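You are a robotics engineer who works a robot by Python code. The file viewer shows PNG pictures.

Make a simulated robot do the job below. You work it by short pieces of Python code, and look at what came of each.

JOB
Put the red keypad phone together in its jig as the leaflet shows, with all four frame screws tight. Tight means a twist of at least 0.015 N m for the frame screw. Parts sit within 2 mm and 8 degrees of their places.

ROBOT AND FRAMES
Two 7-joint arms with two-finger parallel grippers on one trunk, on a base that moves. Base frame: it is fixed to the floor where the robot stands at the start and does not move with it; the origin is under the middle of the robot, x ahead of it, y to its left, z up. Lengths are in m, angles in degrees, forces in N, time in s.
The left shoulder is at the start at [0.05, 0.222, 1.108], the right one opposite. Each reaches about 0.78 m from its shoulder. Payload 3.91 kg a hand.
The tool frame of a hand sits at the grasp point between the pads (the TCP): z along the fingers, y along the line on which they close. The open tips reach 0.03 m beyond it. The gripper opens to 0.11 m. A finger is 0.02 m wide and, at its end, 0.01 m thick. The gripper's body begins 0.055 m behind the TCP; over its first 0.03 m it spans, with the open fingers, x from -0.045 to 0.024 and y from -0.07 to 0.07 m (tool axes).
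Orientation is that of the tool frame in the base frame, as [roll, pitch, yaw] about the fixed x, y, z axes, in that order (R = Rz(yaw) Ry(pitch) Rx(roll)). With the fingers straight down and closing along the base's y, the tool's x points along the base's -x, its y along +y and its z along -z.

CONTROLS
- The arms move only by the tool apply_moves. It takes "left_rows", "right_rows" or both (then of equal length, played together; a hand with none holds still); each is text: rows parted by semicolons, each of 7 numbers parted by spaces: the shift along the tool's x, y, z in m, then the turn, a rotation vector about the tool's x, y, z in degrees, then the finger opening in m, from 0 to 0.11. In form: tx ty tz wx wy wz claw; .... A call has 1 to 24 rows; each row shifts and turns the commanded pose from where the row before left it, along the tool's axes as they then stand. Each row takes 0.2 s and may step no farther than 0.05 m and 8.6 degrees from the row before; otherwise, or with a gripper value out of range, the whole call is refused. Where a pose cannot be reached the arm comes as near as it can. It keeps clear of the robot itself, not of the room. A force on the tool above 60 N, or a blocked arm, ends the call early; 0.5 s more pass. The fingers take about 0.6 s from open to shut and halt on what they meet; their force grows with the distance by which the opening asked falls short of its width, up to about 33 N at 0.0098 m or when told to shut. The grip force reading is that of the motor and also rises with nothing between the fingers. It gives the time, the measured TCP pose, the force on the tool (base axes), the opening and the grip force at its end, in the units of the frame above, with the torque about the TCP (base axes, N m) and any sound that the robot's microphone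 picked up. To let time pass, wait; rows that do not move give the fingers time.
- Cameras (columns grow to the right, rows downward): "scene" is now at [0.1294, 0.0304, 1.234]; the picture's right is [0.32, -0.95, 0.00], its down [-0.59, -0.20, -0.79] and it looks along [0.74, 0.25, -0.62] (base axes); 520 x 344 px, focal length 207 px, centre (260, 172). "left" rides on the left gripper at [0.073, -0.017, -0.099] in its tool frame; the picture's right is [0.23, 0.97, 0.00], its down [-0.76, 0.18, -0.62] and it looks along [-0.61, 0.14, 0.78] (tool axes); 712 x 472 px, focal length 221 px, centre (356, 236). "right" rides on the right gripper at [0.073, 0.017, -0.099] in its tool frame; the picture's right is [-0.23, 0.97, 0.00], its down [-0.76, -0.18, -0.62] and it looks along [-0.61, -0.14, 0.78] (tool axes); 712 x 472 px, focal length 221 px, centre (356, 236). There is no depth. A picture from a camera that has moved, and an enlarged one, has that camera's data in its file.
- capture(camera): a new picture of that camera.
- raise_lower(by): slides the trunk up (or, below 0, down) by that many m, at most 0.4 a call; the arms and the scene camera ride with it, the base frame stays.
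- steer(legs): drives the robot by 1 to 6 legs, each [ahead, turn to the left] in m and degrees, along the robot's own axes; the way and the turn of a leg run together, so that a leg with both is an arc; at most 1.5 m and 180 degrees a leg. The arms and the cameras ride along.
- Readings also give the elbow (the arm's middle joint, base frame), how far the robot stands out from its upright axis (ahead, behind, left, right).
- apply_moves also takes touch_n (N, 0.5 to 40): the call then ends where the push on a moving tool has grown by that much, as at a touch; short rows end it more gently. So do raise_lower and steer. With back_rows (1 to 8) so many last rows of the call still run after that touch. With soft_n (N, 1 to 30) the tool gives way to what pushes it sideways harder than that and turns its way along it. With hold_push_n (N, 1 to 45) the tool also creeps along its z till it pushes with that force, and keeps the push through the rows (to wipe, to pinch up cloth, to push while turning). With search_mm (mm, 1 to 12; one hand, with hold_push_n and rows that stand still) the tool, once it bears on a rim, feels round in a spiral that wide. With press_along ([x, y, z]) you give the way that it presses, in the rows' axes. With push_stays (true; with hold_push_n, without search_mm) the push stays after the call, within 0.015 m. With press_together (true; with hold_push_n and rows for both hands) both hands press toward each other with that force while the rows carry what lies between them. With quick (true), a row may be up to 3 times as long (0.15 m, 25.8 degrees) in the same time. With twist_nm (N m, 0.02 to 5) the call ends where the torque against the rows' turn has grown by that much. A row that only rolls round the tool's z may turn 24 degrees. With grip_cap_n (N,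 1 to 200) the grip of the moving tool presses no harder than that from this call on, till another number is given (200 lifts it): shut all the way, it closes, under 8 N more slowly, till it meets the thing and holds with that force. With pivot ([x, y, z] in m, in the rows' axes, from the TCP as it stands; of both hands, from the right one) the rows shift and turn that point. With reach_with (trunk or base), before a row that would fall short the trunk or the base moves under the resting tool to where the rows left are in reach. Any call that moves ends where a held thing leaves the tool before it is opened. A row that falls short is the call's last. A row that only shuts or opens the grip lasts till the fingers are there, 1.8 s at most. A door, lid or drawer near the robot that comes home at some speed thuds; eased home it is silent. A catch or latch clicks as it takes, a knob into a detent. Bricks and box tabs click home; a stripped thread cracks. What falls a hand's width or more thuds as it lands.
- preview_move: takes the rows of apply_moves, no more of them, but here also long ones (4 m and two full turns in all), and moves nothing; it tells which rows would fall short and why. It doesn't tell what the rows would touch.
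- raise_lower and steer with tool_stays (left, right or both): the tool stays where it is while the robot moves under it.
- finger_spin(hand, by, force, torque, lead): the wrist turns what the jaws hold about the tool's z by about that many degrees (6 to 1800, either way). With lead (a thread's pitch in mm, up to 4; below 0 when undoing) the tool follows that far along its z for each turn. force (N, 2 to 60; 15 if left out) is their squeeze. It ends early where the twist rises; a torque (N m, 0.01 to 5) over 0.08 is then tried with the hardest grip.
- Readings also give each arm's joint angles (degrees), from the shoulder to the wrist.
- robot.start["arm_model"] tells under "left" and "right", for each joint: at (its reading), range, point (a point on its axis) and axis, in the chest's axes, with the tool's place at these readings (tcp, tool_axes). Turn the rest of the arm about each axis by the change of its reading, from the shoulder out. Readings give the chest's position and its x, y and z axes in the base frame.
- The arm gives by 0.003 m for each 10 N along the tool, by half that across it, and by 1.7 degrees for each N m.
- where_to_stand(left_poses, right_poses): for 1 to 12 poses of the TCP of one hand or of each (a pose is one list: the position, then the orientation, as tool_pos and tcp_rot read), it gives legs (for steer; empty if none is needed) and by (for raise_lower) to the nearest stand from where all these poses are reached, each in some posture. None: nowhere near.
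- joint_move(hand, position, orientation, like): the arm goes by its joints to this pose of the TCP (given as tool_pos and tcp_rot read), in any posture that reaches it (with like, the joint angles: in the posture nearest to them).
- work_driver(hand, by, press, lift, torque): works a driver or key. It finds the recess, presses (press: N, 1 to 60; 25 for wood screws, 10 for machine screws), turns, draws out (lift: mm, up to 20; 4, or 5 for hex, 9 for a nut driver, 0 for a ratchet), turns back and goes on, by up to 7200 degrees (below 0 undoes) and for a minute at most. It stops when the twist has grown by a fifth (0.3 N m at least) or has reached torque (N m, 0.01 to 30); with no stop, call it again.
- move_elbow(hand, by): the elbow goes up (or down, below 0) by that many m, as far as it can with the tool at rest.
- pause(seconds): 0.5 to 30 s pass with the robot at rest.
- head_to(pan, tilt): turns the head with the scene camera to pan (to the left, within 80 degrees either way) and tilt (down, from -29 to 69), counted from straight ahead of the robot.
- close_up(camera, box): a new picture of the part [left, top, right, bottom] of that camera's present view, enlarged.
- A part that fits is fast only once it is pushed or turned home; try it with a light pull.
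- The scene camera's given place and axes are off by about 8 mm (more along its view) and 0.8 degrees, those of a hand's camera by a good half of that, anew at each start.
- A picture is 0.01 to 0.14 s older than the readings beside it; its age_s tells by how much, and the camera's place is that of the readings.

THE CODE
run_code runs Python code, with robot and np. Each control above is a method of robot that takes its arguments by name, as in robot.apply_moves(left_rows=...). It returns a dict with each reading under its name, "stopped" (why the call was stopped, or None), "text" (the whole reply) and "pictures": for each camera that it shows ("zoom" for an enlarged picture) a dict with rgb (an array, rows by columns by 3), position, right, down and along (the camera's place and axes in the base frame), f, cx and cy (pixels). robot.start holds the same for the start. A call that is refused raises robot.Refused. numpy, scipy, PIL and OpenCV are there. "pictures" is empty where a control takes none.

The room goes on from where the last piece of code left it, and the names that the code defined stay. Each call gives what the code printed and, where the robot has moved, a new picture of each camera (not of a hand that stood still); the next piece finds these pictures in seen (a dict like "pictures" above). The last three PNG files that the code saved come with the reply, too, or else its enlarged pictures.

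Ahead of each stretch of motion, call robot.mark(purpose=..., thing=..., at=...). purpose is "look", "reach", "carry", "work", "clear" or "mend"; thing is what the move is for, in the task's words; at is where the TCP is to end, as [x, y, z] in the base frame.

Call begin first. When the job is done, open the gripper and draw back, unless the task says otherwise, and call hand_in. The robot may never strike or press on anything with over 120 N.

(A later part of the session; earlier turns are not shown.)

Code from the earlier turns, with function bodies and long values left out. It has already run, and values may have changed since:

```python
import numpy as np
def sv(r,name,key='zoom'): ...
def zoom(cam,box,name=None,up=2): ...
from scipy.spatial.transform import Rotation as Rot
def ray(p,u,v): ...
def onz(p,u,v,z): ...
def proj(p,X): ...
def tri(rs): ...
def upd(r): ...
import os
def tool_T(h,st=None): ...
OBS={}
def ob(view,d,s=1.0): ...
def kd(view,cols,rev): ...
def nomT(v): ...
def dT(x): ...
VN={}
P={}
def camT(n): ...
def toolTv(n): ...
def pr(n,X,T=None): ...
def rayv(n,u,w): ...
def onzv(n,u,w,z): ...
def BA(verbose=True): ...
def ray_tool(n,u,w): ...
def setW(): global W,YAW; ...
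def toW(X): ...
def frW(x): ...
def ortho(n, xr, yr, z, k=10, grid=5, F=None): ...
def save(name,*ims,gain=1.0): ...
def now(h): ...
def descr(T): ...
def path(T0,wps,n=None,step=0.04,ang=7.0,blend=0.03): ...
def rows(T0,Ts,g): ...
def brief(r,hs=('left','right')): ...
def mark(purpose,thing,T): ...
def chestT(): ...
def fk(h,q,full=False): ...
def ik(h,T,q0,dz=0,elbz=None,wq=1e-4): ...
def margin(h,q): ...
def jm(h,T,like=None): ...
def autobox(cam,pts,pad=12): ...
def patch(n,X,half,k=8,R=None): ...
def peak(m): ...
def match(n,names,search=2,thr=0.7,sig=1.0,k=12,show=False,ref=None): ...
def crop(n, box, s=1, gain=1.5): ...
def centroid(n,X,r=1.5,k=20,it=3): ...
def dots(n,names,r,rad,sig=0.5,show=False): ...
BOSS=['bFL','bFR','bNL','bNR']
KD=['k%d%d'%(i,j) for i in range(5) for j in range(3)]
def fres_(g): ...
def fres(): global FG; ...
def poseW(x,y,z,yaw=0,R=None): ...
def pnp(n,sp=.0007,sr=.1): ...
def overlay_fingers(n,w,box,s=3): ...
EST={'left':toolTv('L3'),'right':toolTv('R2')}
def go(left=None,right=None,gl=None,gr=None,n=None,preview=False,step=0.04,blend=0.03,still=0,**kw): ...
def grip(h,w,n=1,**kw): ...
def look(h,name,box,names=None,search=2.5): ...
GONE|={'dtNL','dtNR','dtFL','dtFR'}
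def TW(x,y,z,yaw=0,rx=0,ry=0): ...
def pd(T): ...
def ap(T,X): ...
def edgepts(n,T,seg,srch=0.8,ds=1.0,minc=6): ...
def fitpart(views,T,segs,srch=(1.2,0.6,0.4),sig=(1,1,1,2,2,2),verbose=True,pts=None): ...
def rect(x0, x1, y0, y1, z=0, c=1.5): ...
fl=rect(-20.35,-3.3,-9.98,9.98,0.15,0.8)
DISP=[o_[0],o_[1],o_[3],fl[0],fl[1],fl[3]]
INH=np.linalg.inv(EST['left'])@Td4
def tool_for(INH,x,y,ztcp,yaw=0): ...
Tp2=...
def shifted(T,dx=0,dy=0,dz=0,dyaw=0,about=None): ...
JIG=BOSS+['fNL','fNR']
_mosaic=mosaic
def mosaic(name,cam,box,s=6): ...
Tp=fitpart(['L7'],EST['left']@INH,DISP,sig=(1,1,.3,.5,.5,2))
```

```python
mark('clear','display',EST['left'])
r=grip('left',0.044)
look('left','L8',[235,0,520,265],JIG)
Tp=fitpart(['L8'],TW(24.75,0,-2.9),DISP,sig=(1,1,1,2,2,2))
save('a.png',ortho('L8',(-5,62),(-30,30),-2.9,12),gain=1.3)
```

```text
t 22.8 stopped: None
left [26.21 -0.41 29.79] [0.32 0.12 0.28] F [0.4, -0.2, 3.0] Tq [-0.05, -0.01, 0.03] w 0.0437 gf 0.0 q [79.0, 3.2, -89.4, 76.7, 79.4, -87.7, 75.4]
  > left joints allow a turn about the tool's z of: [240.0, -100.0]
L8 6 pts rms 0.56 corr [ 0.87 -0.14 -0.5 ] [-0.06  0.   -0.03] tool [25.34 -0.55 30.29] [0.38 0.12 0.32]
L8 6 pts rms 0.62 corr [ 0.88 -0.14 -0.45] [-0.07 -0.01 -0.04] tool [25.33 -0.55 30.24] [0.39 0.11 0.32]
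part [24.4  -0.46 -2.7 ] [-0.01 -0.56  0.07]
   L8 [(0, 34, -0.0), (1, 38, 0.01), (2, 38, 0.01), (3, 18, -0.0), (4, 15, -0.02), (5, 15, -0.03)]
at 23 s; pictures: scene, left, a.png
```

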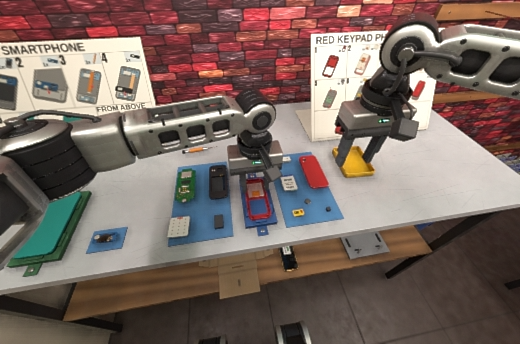

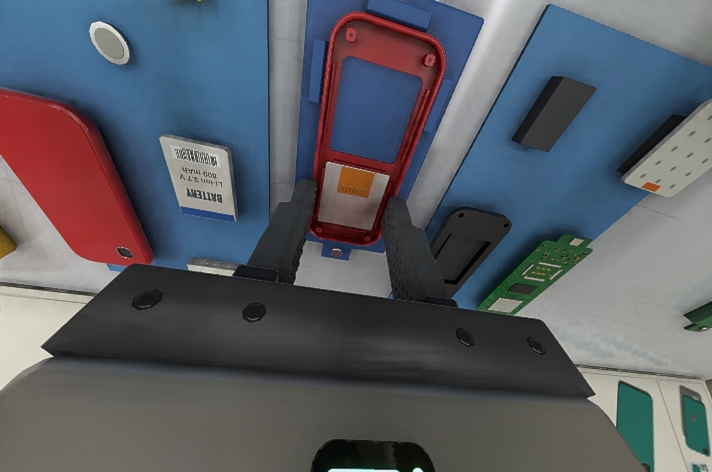

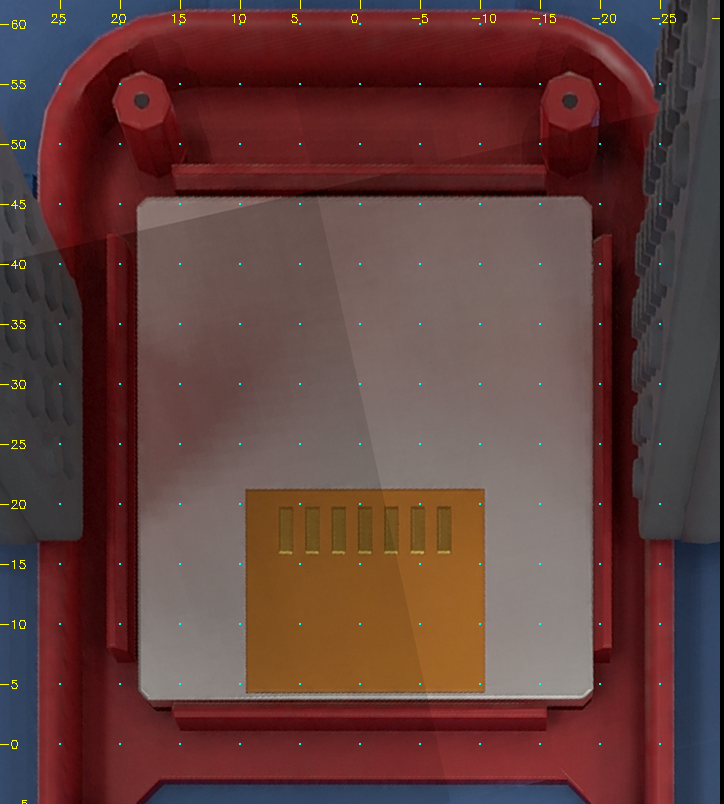

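```python
e=sum(P['k0%d'%j]-P['k4%d'%j] for j in range(3));e=W[:3,:3].T@e;ky=np.degrees(np.arctan2(e[1],e[0]));kc=toW(np.mean([P[k] for k in KD],0));print(kc,ky)
mark('reach','keypad',poseW(kc[0],kc[1],24.3))
r=go(left=[poseW(25,0,52),poseW(kc[0]+8,kc[1]-20,58,ky),poseW(kc[0],kc[1],37,ky)],gl=lambda s:0.044 if s<0.2 else 0.056,step=0.035,blend=0.025)
look('left','L9',[100,90,480,280])
look('right','R9',[480,0,712,235])
Tp=fitpart(['R9','L9'],TW(24.4,-0.46,-2.7),{'R9':DISP,'L9':[]},sig=(1,1,1,2,2,2))
save('a.png',ortho('L9',(-75,-15),(152,208),-3.5,12),ortho('R9',(-62,62),(-30,30),-2.9,7),gain=1.3)
```

```text
[-46.4379 180.4757  -3.4709] -2.636595616964814
t 25.2 stopped: None
left [-44.25 181.75  35.59] [-0.32  0.04 -2.74] F [-0.3, -0.3, 0.2] Tq [-0.01, 0.01, -0.02] w 0.0554 gf 0.0 q [77.9, 41.7, -89.8, 118.0, 78.4, -87.1, 75.1]
  > left joints allow a turn about the tool's z of: [250.0, -100.0]
L9 17 pts rms 0.82 corr [ 0.82 -0.87 -0.88] [ 0.06 -0.09  0.07] tool [-45.11 180.92  36.48] [-0.39 -0.04 -2.8 ]
L9 17 pts rms 1.37 corr [ 0.88 -0.87 -1.03] [ 0.05 -0.08  0.08] tool [-45.17 180.92  36.62] [-0.37 -0.04 -2.81]
R9 13 pts rms 1.27 corr [ 0.24 -0.49  0.34] [ 0.03 -0.02 -0.01] tool [ -18.27 -201.58  136.33] [0.1  0.   0.12]
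R9 13 pts rms 1.43 corr [ 0.22 -0.69  0.36] [ 0.01 -0.01 -0.02] tool [ -18.25 -201.78  136.32] [0.12 0.02 0.13]
part [24.13 -1.04 -2.08] [-0.13 -0.26  0.09]
   R9 [(0, 34, 0.02), (1, 38, 0.01), (2, 38, -0.01), (3, 18, -0.03), (4, 15, -0.01), (5, 15, 0.05)]
   L9 []
at 25 s; pictures: scene, left, a.png
```

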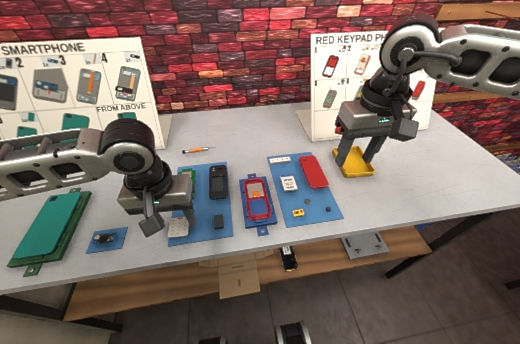

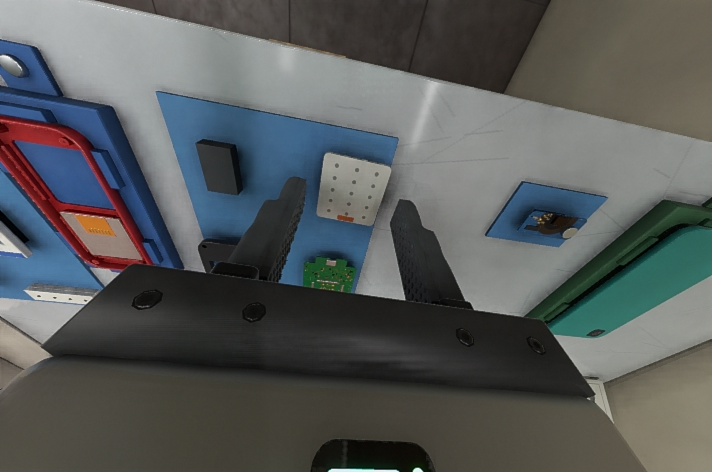

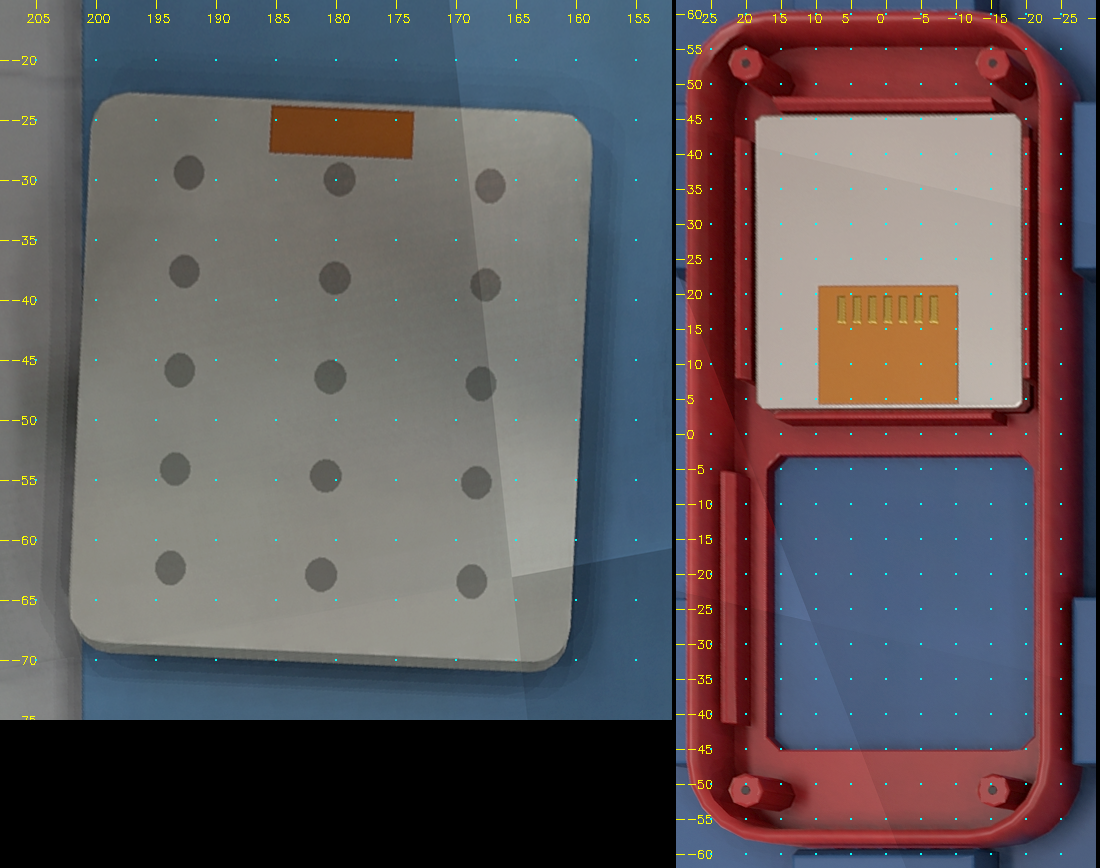

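```python
def resid(n):
    return {k:np.round(toW(onzv(n,*OBS[(nn,k)][:2],P[k][2]))-toW(P[k]),2)[:2].tolist() for(nn,k) in OBS if nn==n and k in P}
print(resid('R9'));print(resid('R5'));print(resid('L9'))
for k in [k for k in OBS if k[0]=='R9' and k[1] not in BOSS]:OBS.pop(k)
for k in [k for k in OBS if k[0]=='L8' and k[1] not in BOSS]:OBS.pop(k)
pnp('R9');pnp('L8')
Tp=fitpart(['R9','L8'],TW(24.4,-0.46,-2.7),DISP,sig=(1,1,1,2,2,2))
```

```text
{'bNL': [0.01, 0.04], 'bNR': [0.01, 0.03], 'bFL': [0.03, 0.09], 'bFR': [-0.01, 0.04], 'fNL': [-0.14, -0.15], 'fNR': [-0.15, -0.18], 'fFR': [-0.03, -0.11], 'mLFR': [-0.41, -0.66], 'mLFL': [0.13, 0.29], 'mRNL': [-0.05, -0.47], 'shNR': [0.19, 0.1], 'shFR': [0.08, -0.06], 'shFL': [0.03, 0.01]}
{'bNL': [0.01, 0.02], 'bNR': [-0.01, 0.03], 'bFR': [-0.04, -0.04], 'fNL': [0.03, 0.01], 'fNR': [-0.01, 0.01], 'mRNL': [0.06, -0.11]}
{'k40': [0.02, -0.02], 'k30': [0.02, -0.02], 'k20': [0.01, -0.01], 'k10': [-0.0, -0.02], 'k00': [0.01, -0.01], 'k41': [0.02, -0.01], 'k31': [0.02, -0.0], 'k21': [0.02, -0.0], 'k11': [0.0, -0.01], 'k01': [-0.02, -0.02], 'k42': [0.03, 0.02], 'k32': [0.03, -0.1], 'k22': [-0.05, -0.05], 'k12': [-0.09, 0.38], 'k02': [-0.09, 0.35], 'fNR': [0.0, -0.03], 'mLNL': [-0.24, 0.14]}
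R9 4 pts rms 0.07 corr [ 0.21 -0.64  0.22] [ 0.05  0.01 -0.01] tool [ -18.24 -201.73  136.46] [0.08 0.03 0.12]
L8 4 pts rms 0.16 corr [ 0.88 -0.08 -0.42] [ 0.03 -0.01 -0.04] tool [25.33 -0.49 30.22] [0.29 0.11 0.33]
part [24.49 -0.45 -2.85] [ 0.05 -0.47  0.05]
   R9 [(0, 34, 0.03), (1, 38, -0.01), (2, 38, 0.01), (3, 18, -0.04), (4, 15, 0.01), (5, 15, 0.04)]
   L8 [(0, 34, 0.03), (1, 38, 0.03), (2, 38, 0.02), (3, 18, -0.03), (4, 15, -0.01), (5, 15, -0.02)]
at 25 s; pictures: none, as the robot has not moved
```

```python
for k in('k12','k02','mLNL','k32','k22'):OBS.pop(('L9',k),None)
pnp('L9');EST['left']=toolTv('L9')
Tk=TW(*kc,ky);KM={k:(np.linalg.inv(Tk)@np.r_[P[k],1])[:3]*1e3 for k in KD}
ko=rect(-22.9,22.9,-20.85,20.85,0,3.5);kt=rect(18.4,22.4,-6,6,0.1,0.6)
KEY=[ko[0],ko[1],ko[3],kt[1],kt[2],kt[3]]
Tk=fitpart(['L9','R1','L1'],Tk,KEY,sig=(.3,.3,.1,.1,.1,.5))
r=go(left=poseW(kc[0],kc[1],23.5,ky),n=4)
r=grip('left',0,grip_cap_n=6)
GONE|=set(KD)
look('left','L10',[20,60,480,280])
Tk4=fitpart(['L10'],Tk,KEY,sig=(1,1,.3,.5,.5,2));INH=np.linalg.inv(EST['left'])@Tk4;print(INH[:3,3])
save('a.png',ortho('L10',(-75,-15),(152,208),-3.5,10),gain=1.3)
```

```text
L9 12 pts rms 0.12 corr [ 0.9  -0.9  -1.12] [ 0.03 -0.02  0.05] tool [-45.19 180.9   36.72] [-0.35  0.02 -2.78]
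part [-46.43 180.44  -3.43] [-0.03  0.08 -2.63]
   L9 [(0, 25, -0.03), (1, 38, 0.08), (2, 38, 0.07), (3, 3, -0.02), (4, 10, 0.06), (5, 3, -0.05)]
   R1 [(0, 34, 0.01), (1, 38, 0.05), (2, 38, 0.1), (3, 3, -0.06), (4, 10, -0.03), (5, 3, -0.01)]
   L1 [(0, 34, 0.04), (1, 38, 0.19), (2, 38, 0.12), (3, 3, 0.04), (4, 10, -0.06), (5, 3, -0.05)]
t 26.3 stopped: None
left [-47.23 180.29  23.56] [ 0.33  0.06 -2.76] F [-0.1, -1.4, 0.1] Tq [0.01, -0.02, 0.02] w 0.0554 gf 0.0 q [76.6, 41.0, -90.9, 117.5, 76.4, -86.4, 75.7]
  > left joints allow a turn about the tool's z of: [250.0, -100.0]
t 27.6 stopped: None
left [-47.25 180.31  23.35] [ 0.34  0.08 -2.75] F [0.1, 0.4, 0.8] Tq [0.0, 0.02, -0.01] w 0.0417 gf 4.1 q [76.6, 41.0, -90.9, 117.5, 76.4, -86.4, 75.7]
  > left joints allow a turn about the tool's z of: [250.0, -100.0]
L10 5 pts rms 2.15 corr [-0.59 -0.8  -0.47] [ 0.05 -0.01  0.08] tool [-46.71 179.48  23.81] [ 0.29  0.07 -2.83]
L10 5 pts rms 2.31 corr [-0.5  -0.82 -0.49] [ 0.01 -0.07  0.09] tool [-46.79 179.47  23.84] [ 0.32  0.   -2.84]
part [-46.46 179.44  -2.77] [-0.7   0.14 -2.68]
   L10 [(0, 25, 0.02), (1, 34, 0.03), (2, 38, 0.02), (3, 3, -0.05), (4, 10, -0.01), (5, 3, -0.05)]
[-0.0003 -0.0002  0.0266]
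at 28 s; pictures: scene, left, a.png
```

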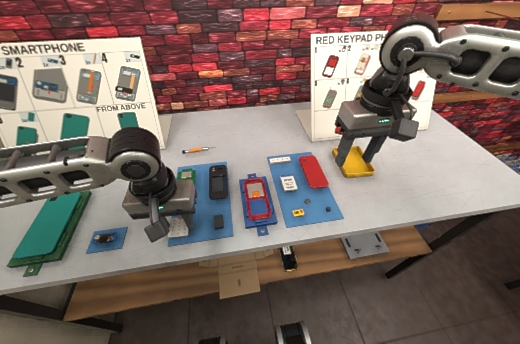

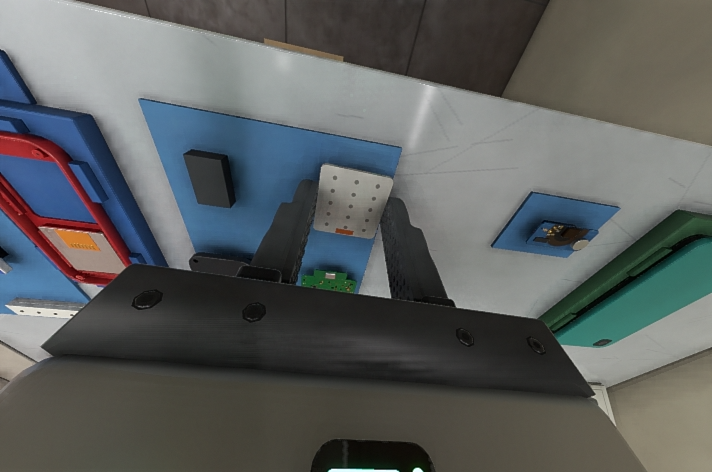

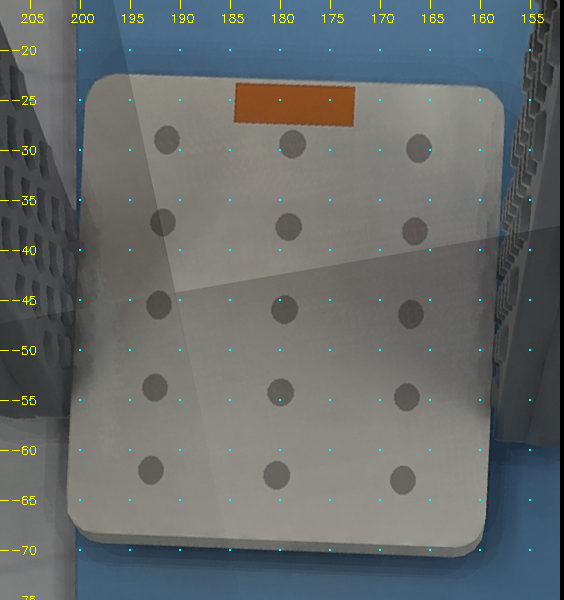

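```python
ko=rect(-22.9,22.9,-20.94,20.94,0,3.5);kt=rect(18.4,22.4,-5.96,5.96,0.1,0.6);KEY=[ko[0],ko[1],ko[3],kt[1],kt[2],kt[3]]
Tk4=fitpart(['L10'],Tk,KEY,sig=(1,1,.3,.5,.5,2));INH=np.linalg.inv(EST['left'])@Tk4;print(INH[:3,3])
T=tool_for(INH,-23.3,0,36)
mark('carry','keypad',tool_for(INH,-23.3,0,30.5))
r=go(left=[shifted(EST['left'],0,0,28),tool_for(INH,-23.3,0,54),T],step=0.03,blend=0.025)
def lookjig(h,name,box,names=BOSS,search=3):
    mosaic(name,h,box);VN[name]=np.zeros(6)
    match(name,names,search=search,thr=0.7);pnp(name)
    dots(name,names,1.5,(0.5,0.8),sig=0.3);pnp(name);EST[h]=toolTv(name)
lookjig('left','L11',[255,60,480,290])
Tp=fitpart(['L11'],EST['left']@INH,KEY,sig=(1,1,.3,.5,.5,2))
save('a.png',ortho('L11',(-62,62),(-30,30),pd(Tp)[0][2],7),gain=1.3)
```

```text
part [-46.11 179.48  -3.25] [-0.73  0.09 -2.69]
   L10 [(0, 28, 0.03), (1, 34, 0.02), (2, 38, 0.02), (3, 3, 0.01), (4, 10, -0.01), (5, 3, 0.02)]
[-0.0007 -0.0001  0.0271]
t 30.1 stopped: None
left [-22.9   -0.75  35.9 ] [-0.03 -0.05 -0.09] F [0.1, 0.7, -0.3] Tq [-0.02, -0.06, 0.01] w 0.0417 gf 4.5 q [78.5, 5.9, -89.9, 89.6, 78.5, -88.8, 85.1]
  > left joints allow a turn about the tool's z of: [250.0, -100.0]
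L11 4 pts rms 0.31 corr [ 0.77  0.81 -1.02] [-0.   -0.01  0.  ] tool [-23.67   0.06  36.92] [-0.03 -0.06 -0.1 ]
L11 4 pts rms 0.13 corr [ 0.8   0.83 -1.16] [0.04 0.04 0.  ] tool [-23.7    0.08  37.05] [-0.07 -0.01 -0.1 ]
part [-23.12  -0.05  10.12] [-1.2   0.22  0.02]
   L11 [(0, 34, 0.04), (1, 38, 0.01), (2, 38, 0.03), (3, 3, 0.01), (4, 10, -0.04), (5, 3, 0.02)]
at 30 s; pictures: scene, left, a.png
```

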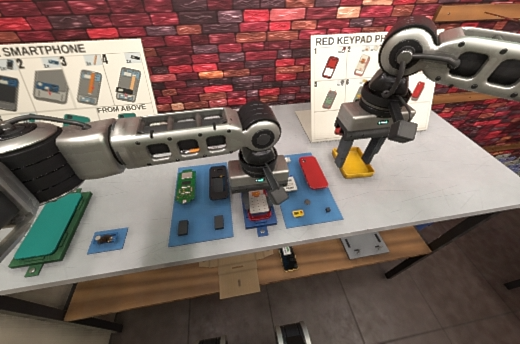

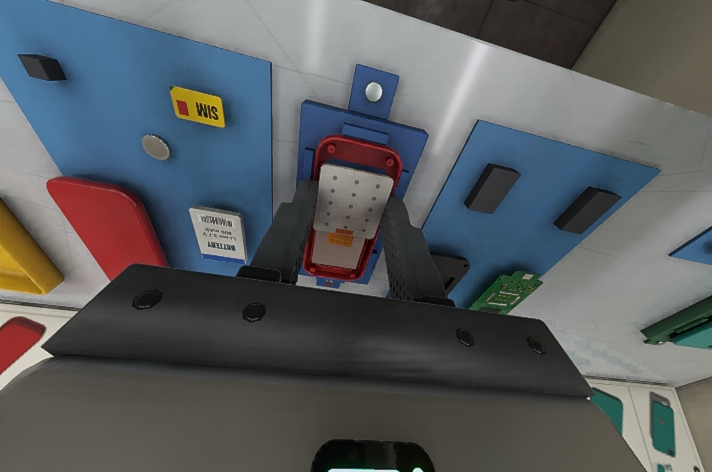

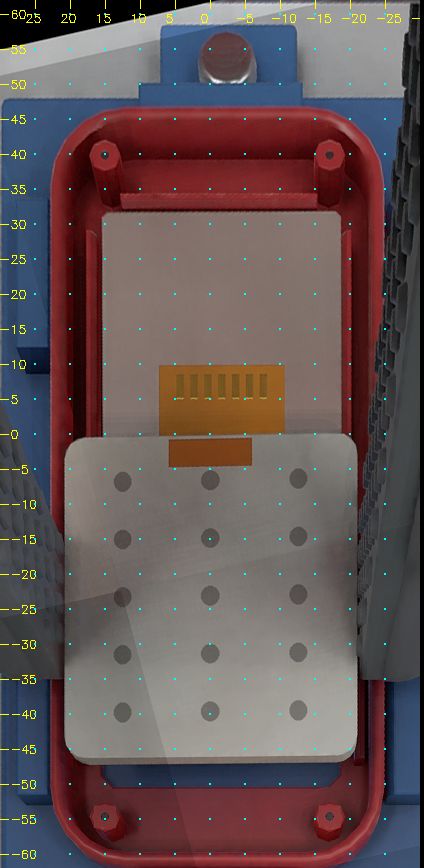

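```python
INH=np.linalg.inv(EST['left'])@Tp
r=go(left=shifted(EST['left'],-0.2,0.05,-6.5,0),n=3)
lookjig('left','L12',[255,60,480,290])
Tp=fitpart(['L12'],EST['left']@INH,KEY,sig=(1,1,.3,.5,.5,2))
lookjig('right','R12',[500,0,680,200])
Tp2=fitpart(['L12','R12'],Tp,{'L12':KEY,'R12':[ko[0],kt[1],kt[2],kt[3]]},sig=(1,1,1,1,1,2))
save('a.png',crop('R12',[520,10,660,190],1,1.2))
```

```text
t 31.2 stopped: None
left [-24.41   1.35  29.84] [-0.08 -0.1  -0.07] F [0.3, -0.2, 0.8] Tq [0.02, 0.01, -0.03] w 0.0417 gf 4.6 q [77.8, 6.1, -90.4, 89.7, 77.7, -88.1, 85.0]
  > left joints allow a turn about the tool's z of: [250.0, -90.0]
L12 4 pts rms 0.21 corr [-0.3  -0.22 -0.41] [ 0.01 -0.01  0.06] tool [-24.12   1.12  30.26] [-0.08 -0.11 -0.12]
L12 4 pts rms 0.09 corr [-0.28 -0.2  -0.43] [ 0.05 -0.01  0.07] tool [-24.13   1.14  30.27] [-0.12 -0.11 -0.14]
part [-23.52   0.98   3.38] [-1.32  0.15 -0.03]
   L12 [(0, 34, 0.06), (1, 38, 0.01), (2, 38, 0.03), (3, 3, 0.01), (4, 10, -0.03), (5, 3, 0.02)]
R12 4 pts rms 0.12 corr [ 0.22 -0.71  0.27] [ 0.05  0.01 -0.  ] tool [ -18.2  -201.7   136.41] [0.08 0.03 0.13]
R12 4 pts rms 0.09 corr [ 0.22 -0.76  0.19] [ 0.06  0.02 -0.  ] tool [ -18.21 -201.75  136.49] [0.07 0.03 0.13]
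part [-23.42   0.98   3.34] [-1.28  0.33 -0.  ]
   L12 [(0, 31, 0.05), (1, 38, 0.01), (2, 38, 0.03), (3, 3, 0.01), (4, 10, -0.01), (5, 3, 0.02)]
   R12 [(0, 14, 0.02)]
at 31 s; pictures: scene, left, a.png
```

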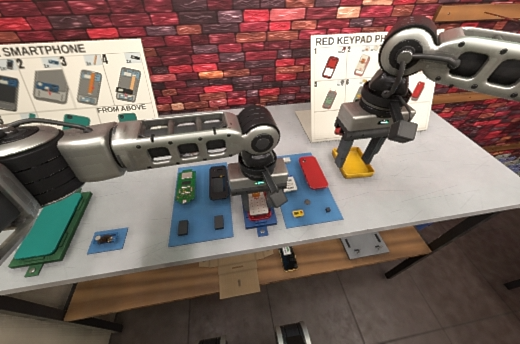

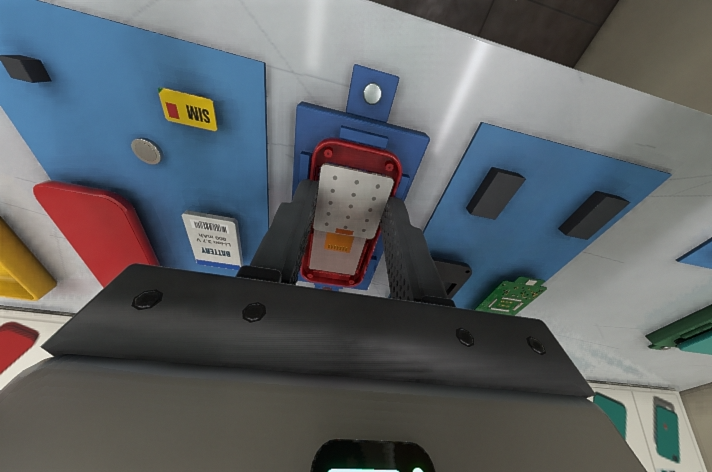

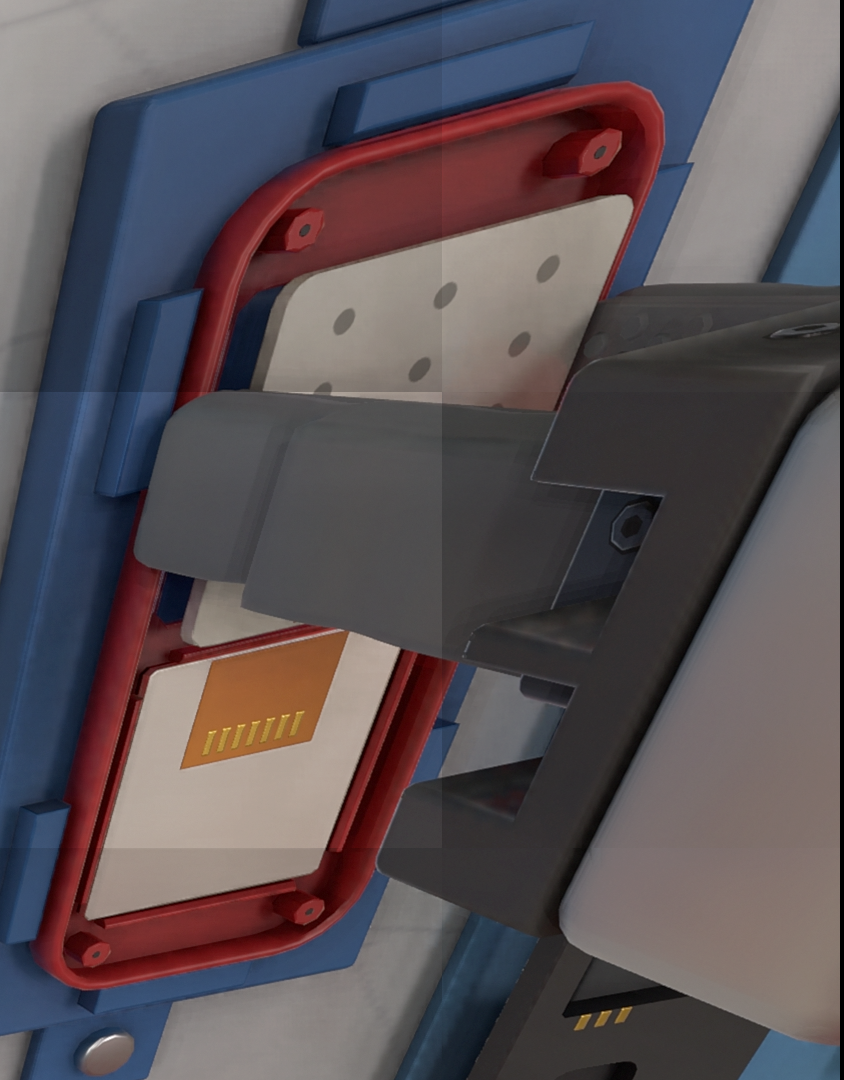

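```python
r=go(left=shifted(EST['left'],0.15,-0.98,0.25,0),n=2)
lookjig('left','L13',[255,60,480,290])
Tp=fitpart(['L13'],EST['left']@INH,KEY,sig=(1,1,.3,.5,.5,2))
save('a.png',np.zeros((4,4,3),np.uint8))
```

```text
t 31.9 stopped: None
left [-23.81   0.24  30.22] [-0.01 -0.07 -0.1 ] F [0.6, -0.2, 0.8] Tq [0.02, 0.0, 0.02] w 0.0417 gf 3.8 q [77.8, 5.8, -90.3, 89.2, 77.8, -88.1, 84.9]
  > left joints allow a turn about the tool's z of: [250.0, -90.0]
L13 4 pts rms 0.20 corr [-0.53 -0.37 -0.1 ] [0.01 0.   0.  ] tool [-23.28  -0.13  30.33] [-0.03 -0.07 -0.1 ]
L13 4 pts rms 0.12 corr [-0.53 -0.33 -0.11] [0.07 0.01 0.01] tool [-23.27  -0.1   30.33] [-0.08 -0.06 -0.11]
part [-22.68  -0.25   3.43] [-1.28  0.19  0.01]
   L13 [(0, 34, 0.06), (1, 38, 0.01), (2, 38, 0.03), (3, 3, 0.0), (4, 10, -0.03), (5, 3, 0.02)]
at 32 s; pictures: scene
```

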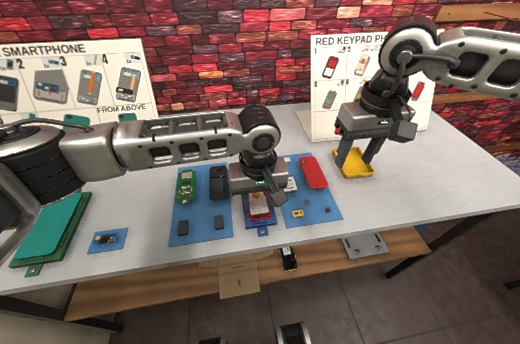

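```python
r=go(left=shifted(EST['left'],-0.55,0.1,0,0),n=2)
lookjig('left','L14',[255,60,480,290])
Tp=fitpart(['L14'],EST['left']@INH,KEY,sig=(1,1,.3,.5,.5,2))
p_,a_=pd(Tp)
if abs(p_[0]+23.3)<0.35 and abs(p_[1])<0.35:
    mark('clear','keypad',EST['left'])
    r=grip('left',0.047)
    lookjig('left','L15',[255,60,480,290])
    Tp=fitpart(['L15'],TW(-23.3,0,-3.2),KEY,sig=(1,1,1.5,2,2,2))
    save('a.png',ortho('L15',(-62,62),(-30,30),-3.2,8),gain=1.3)
else: save('a.png',np.zeros((4,4,3),np.uint8))
```

```text
t 32.5 stopped: None
left [-24.46  -0.35  29.26] [-0.18  0.02 -0.14] F [0.2, 0.6, 0.3] Tq [0.01, 0.0, 0.02] w 0.0417 gf 4.6 q [77.7, 5.8, -90.4, 89.5, 77.8, -88.1, 85.1]
  > left joints allow a turn about the tool's z of: [250.0, -90.0]
L14 4 pts rms 0.22 corr [ 0.14  0.11 -1.18] [-0.   -0.04  0.02] tool [-24.6   -0.23  30.44] [-0.18 -0.02 -0.15]
L14 4 pts rms 0.07 corr [ 0.18  0.12 -1.18] [ 0.01 -0.08  0.02] tool [-24.63  -0.22  30.44] [-0.19 -0.06 -0.16]
part [-24.02  -0.42   3.54] [-1.36  0.03 -0.07]
   L14 [(0, 25, 0.01), (1, 38, 0.01), (2, 38, 0.02), (3, 3, 0.0), (4, 10, 0.04), (5, 3, 0.01)]
at 33 s; pictures: scene
```

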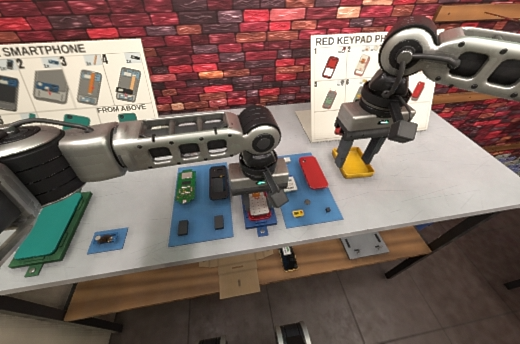

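```python
r=go(left=shifted(EST['left'],0.2,0.15,0,0),n=2)
lookjig('left','L15',[255,60,480,290])
Tp=fitpart(['L15'],EST['left']@INH,KEY,sig=(1,1,.3,.5,.5,2))
p_,a_=pd(Tp)
if abs(p_[0]+23.3)<0.45 and abs(p_[1])<0.45:
    mark('clear','keypad',EST['left'])
    r=grip('left',0.047)
    lookjig('left','L16',[255,60,480,290])
    Tp=fitpart(['L16'],TW(-23.3,0,-3.2),KEY,sig=(1,1,1.5,2,2,2))
    save('a.png',ortho('L16',(-62,62),(-30,30),-3.2,8),gain=1.3)
else: save('a.png',np.zeros((4,4,3),np.uint8))
```

```text
t 33.0 stopped: None
left [-24.38  -0.24  29.23] [-0.17  0.05 -0.11] F [0.6, -0.5, -0.4] Tq [0.0, 0.02, -0.02] w 0.0417 gf 4.6 q [77.7, 5.9, -90.4, 89.5, 77.8, -88.2, 85.1]
  > left joints allow a turn about the tool's z of: [250.0, -90.0]
L15 4 pts rms 0.21 corr [ 0.14  0.14 -1.11] [-0.   -0.04  0.01] tool [-24.52  -0.1   30.35] [-0.17  0.01 -0.13]
L15 4 pts rms 0.06 corr [ 0.17  0.14 -1.11] [ 0.01 -0.08  0.02] tool [-24.55  -0.09  30.34] [-0.18 -0.03 -0.13]
part [-23.93  -0.29   3.42] [-1.27  0.03 -0.05]
   L15 [(0, 24, 0.03), (1, 38, 0.01), (2, 38, 0.02), (3, 3, 0.0), (4, 10, 0.04), (5, 3, 0.01)]
at 33 s; pictures: scene
```

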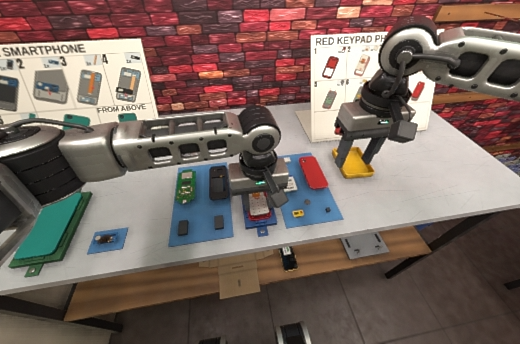

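```python
r=go(left=shifted(EST['left'],0.45,0.12,0,0),n=2)
lookjig('left','L15',[255,60,480,290])
Tp=fitpart(['L15'],EST['left']@INH,KEY,sig=(1,1,.3,.5,.5,2))
p_,a_=pd(Tp)
if abs(p_[0]+23.3)<0.5 and abs(p_[1])<0.45:
    mark('clear','keypad',EST['left'])
    r=grip('left',0.047)
    lookjig('left','L16',[255,60,480,290])
    Tp=fitpart(['L16'],TW(-23.3,0,-3.2),KEY,sig=(1,1,1.5,2,2,2))
    save('a.png',ortho('L16',(-62,62),(-30,30),-3.2,8),gain=1.3)
else: save('a.png',np.zeros((4,4,3),np.uint8))
```

```text
t 33.6 stopped: None
left [-22.34   0.13  29.04] [-0.2   0.03 -0.06] F [0.4, -0.1, -0.9] Tq [-0.06, 0.0, 0.01] w 0.0417 gf 3.9 q [77.7, 6.0, -90.3, 89.4, 77.8, -88.1, 84.8]
  > left joints allow a turn about the tool's z of: [250.0, -90.0]
L15 4 pts rms 0.27 corr [ 1.14  0.57 -1.26] [-0.01 -0.04  0.02] tool [-23.49   0.7   30.3 ] [-0.19 -0.01 -0.08]
L15 4 pts rms 0.08 corr [ 1.18  0.57 -1.29] [-0.01 -0.06  0.03] tool [-23.53   0.7   30.33] [-0.19 -0.03 -0.09]
part [-22.94   0.5    3.43] [-1.37  0.23  0.02]
   L15 [(0, 33, 0.05), (1, 38, 0.01), (2, 38, 0.02), (3, 3, 0.01), (4, 10, -0.03), (5, 3, 0.01)]
at 34 s; pictures: scene
```

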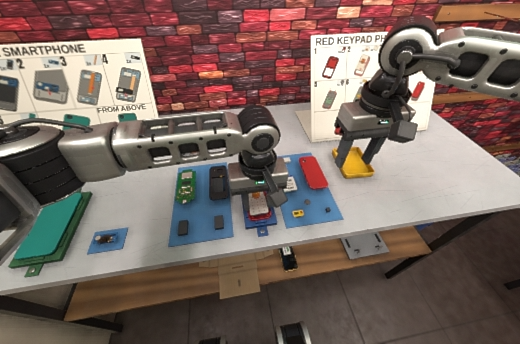

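```python
mark('clear','keypad',EST['left'])
r=grip('left',0.047)
lookjig('left','L16',[255,60,480,290])
Tp=fitpart(['L16'],TW(-23.3,0,-3.2),KEY,sig=(1,1,1.5,2,2,2))
save('a.png',ortho('L16',(-62,62),(-30,30),-3.2,8),gain=1.3)
```

```text
t 34.4 stopped: None
left [-22.52   0.3   29.32] [-0.13 -0.01  0.45] F [0.6, 0.0, -0.9] Tq [-0.04, 0.01, -0.01] w 0.0468 gf 0.0 q [77.7, 6.0, -90.3, 89.3, 77.8, -88.2, 85.3]
  > left joints allow a turn about the tool's z of: [250.0, -90.0]
L16 4 pts rms 0.21 corr [ 0.86  0.4  -0.95] [-0.   -0.03  0.01] tool [-23.38   0.7   30.27] [-0.13 -0.04  0.44]
L16 4 pts rms 0.07 corr [ 0.89  0.41 -1.01] [ 0.02 -0.02  0.02] tool [-23.42   0.71  30.33] [-0.15 -0.04  0.43]
part [-23.28   0.21  -2.85] [-0.09 -0.17  0.12]
   L16 [(0, 34, 0.01), (1, 38, -0.0), (2, 38, -0.0), (3, 3, -0.01), (4, 10, 0.04), (5, 3, -0.0)]
at 34 s; pictures: scene, left, a.png
```

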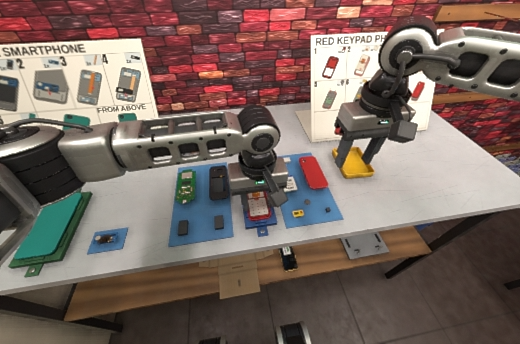

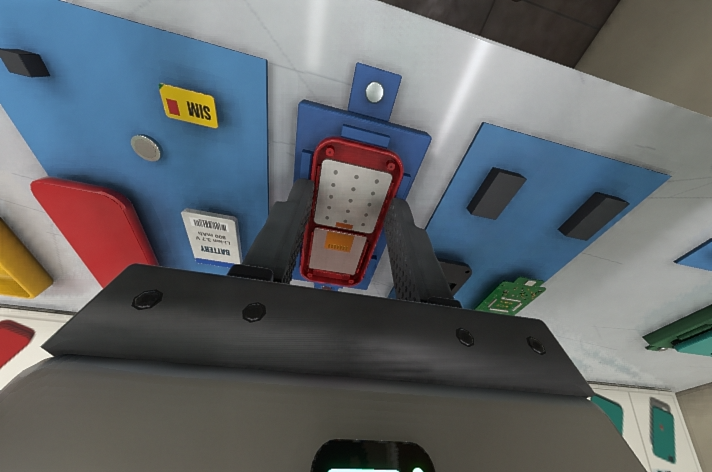

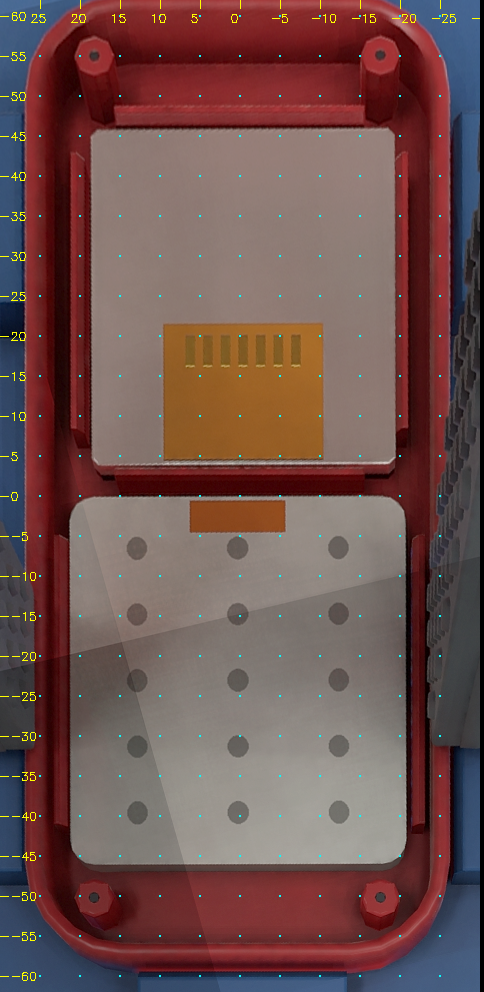

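```python
save('a.png',*[ortho(n,(10,135),(144,204),-6.1,8) for n in('R1','L2','L1')],gain=1.3)
save('b.png',*[ortho(n,(8,135),(60,122),-2.2,8) for n in('R1','L2','L1')],gain=2.0)
save('c.png',ortho('L7',(-62,10),(-30,30),0,14),ortho('R9',(-62,10),(-30,30),0,14),gain=1.5)
```

```text
at 34 s; pictures: a.png, b.png, c.png
```

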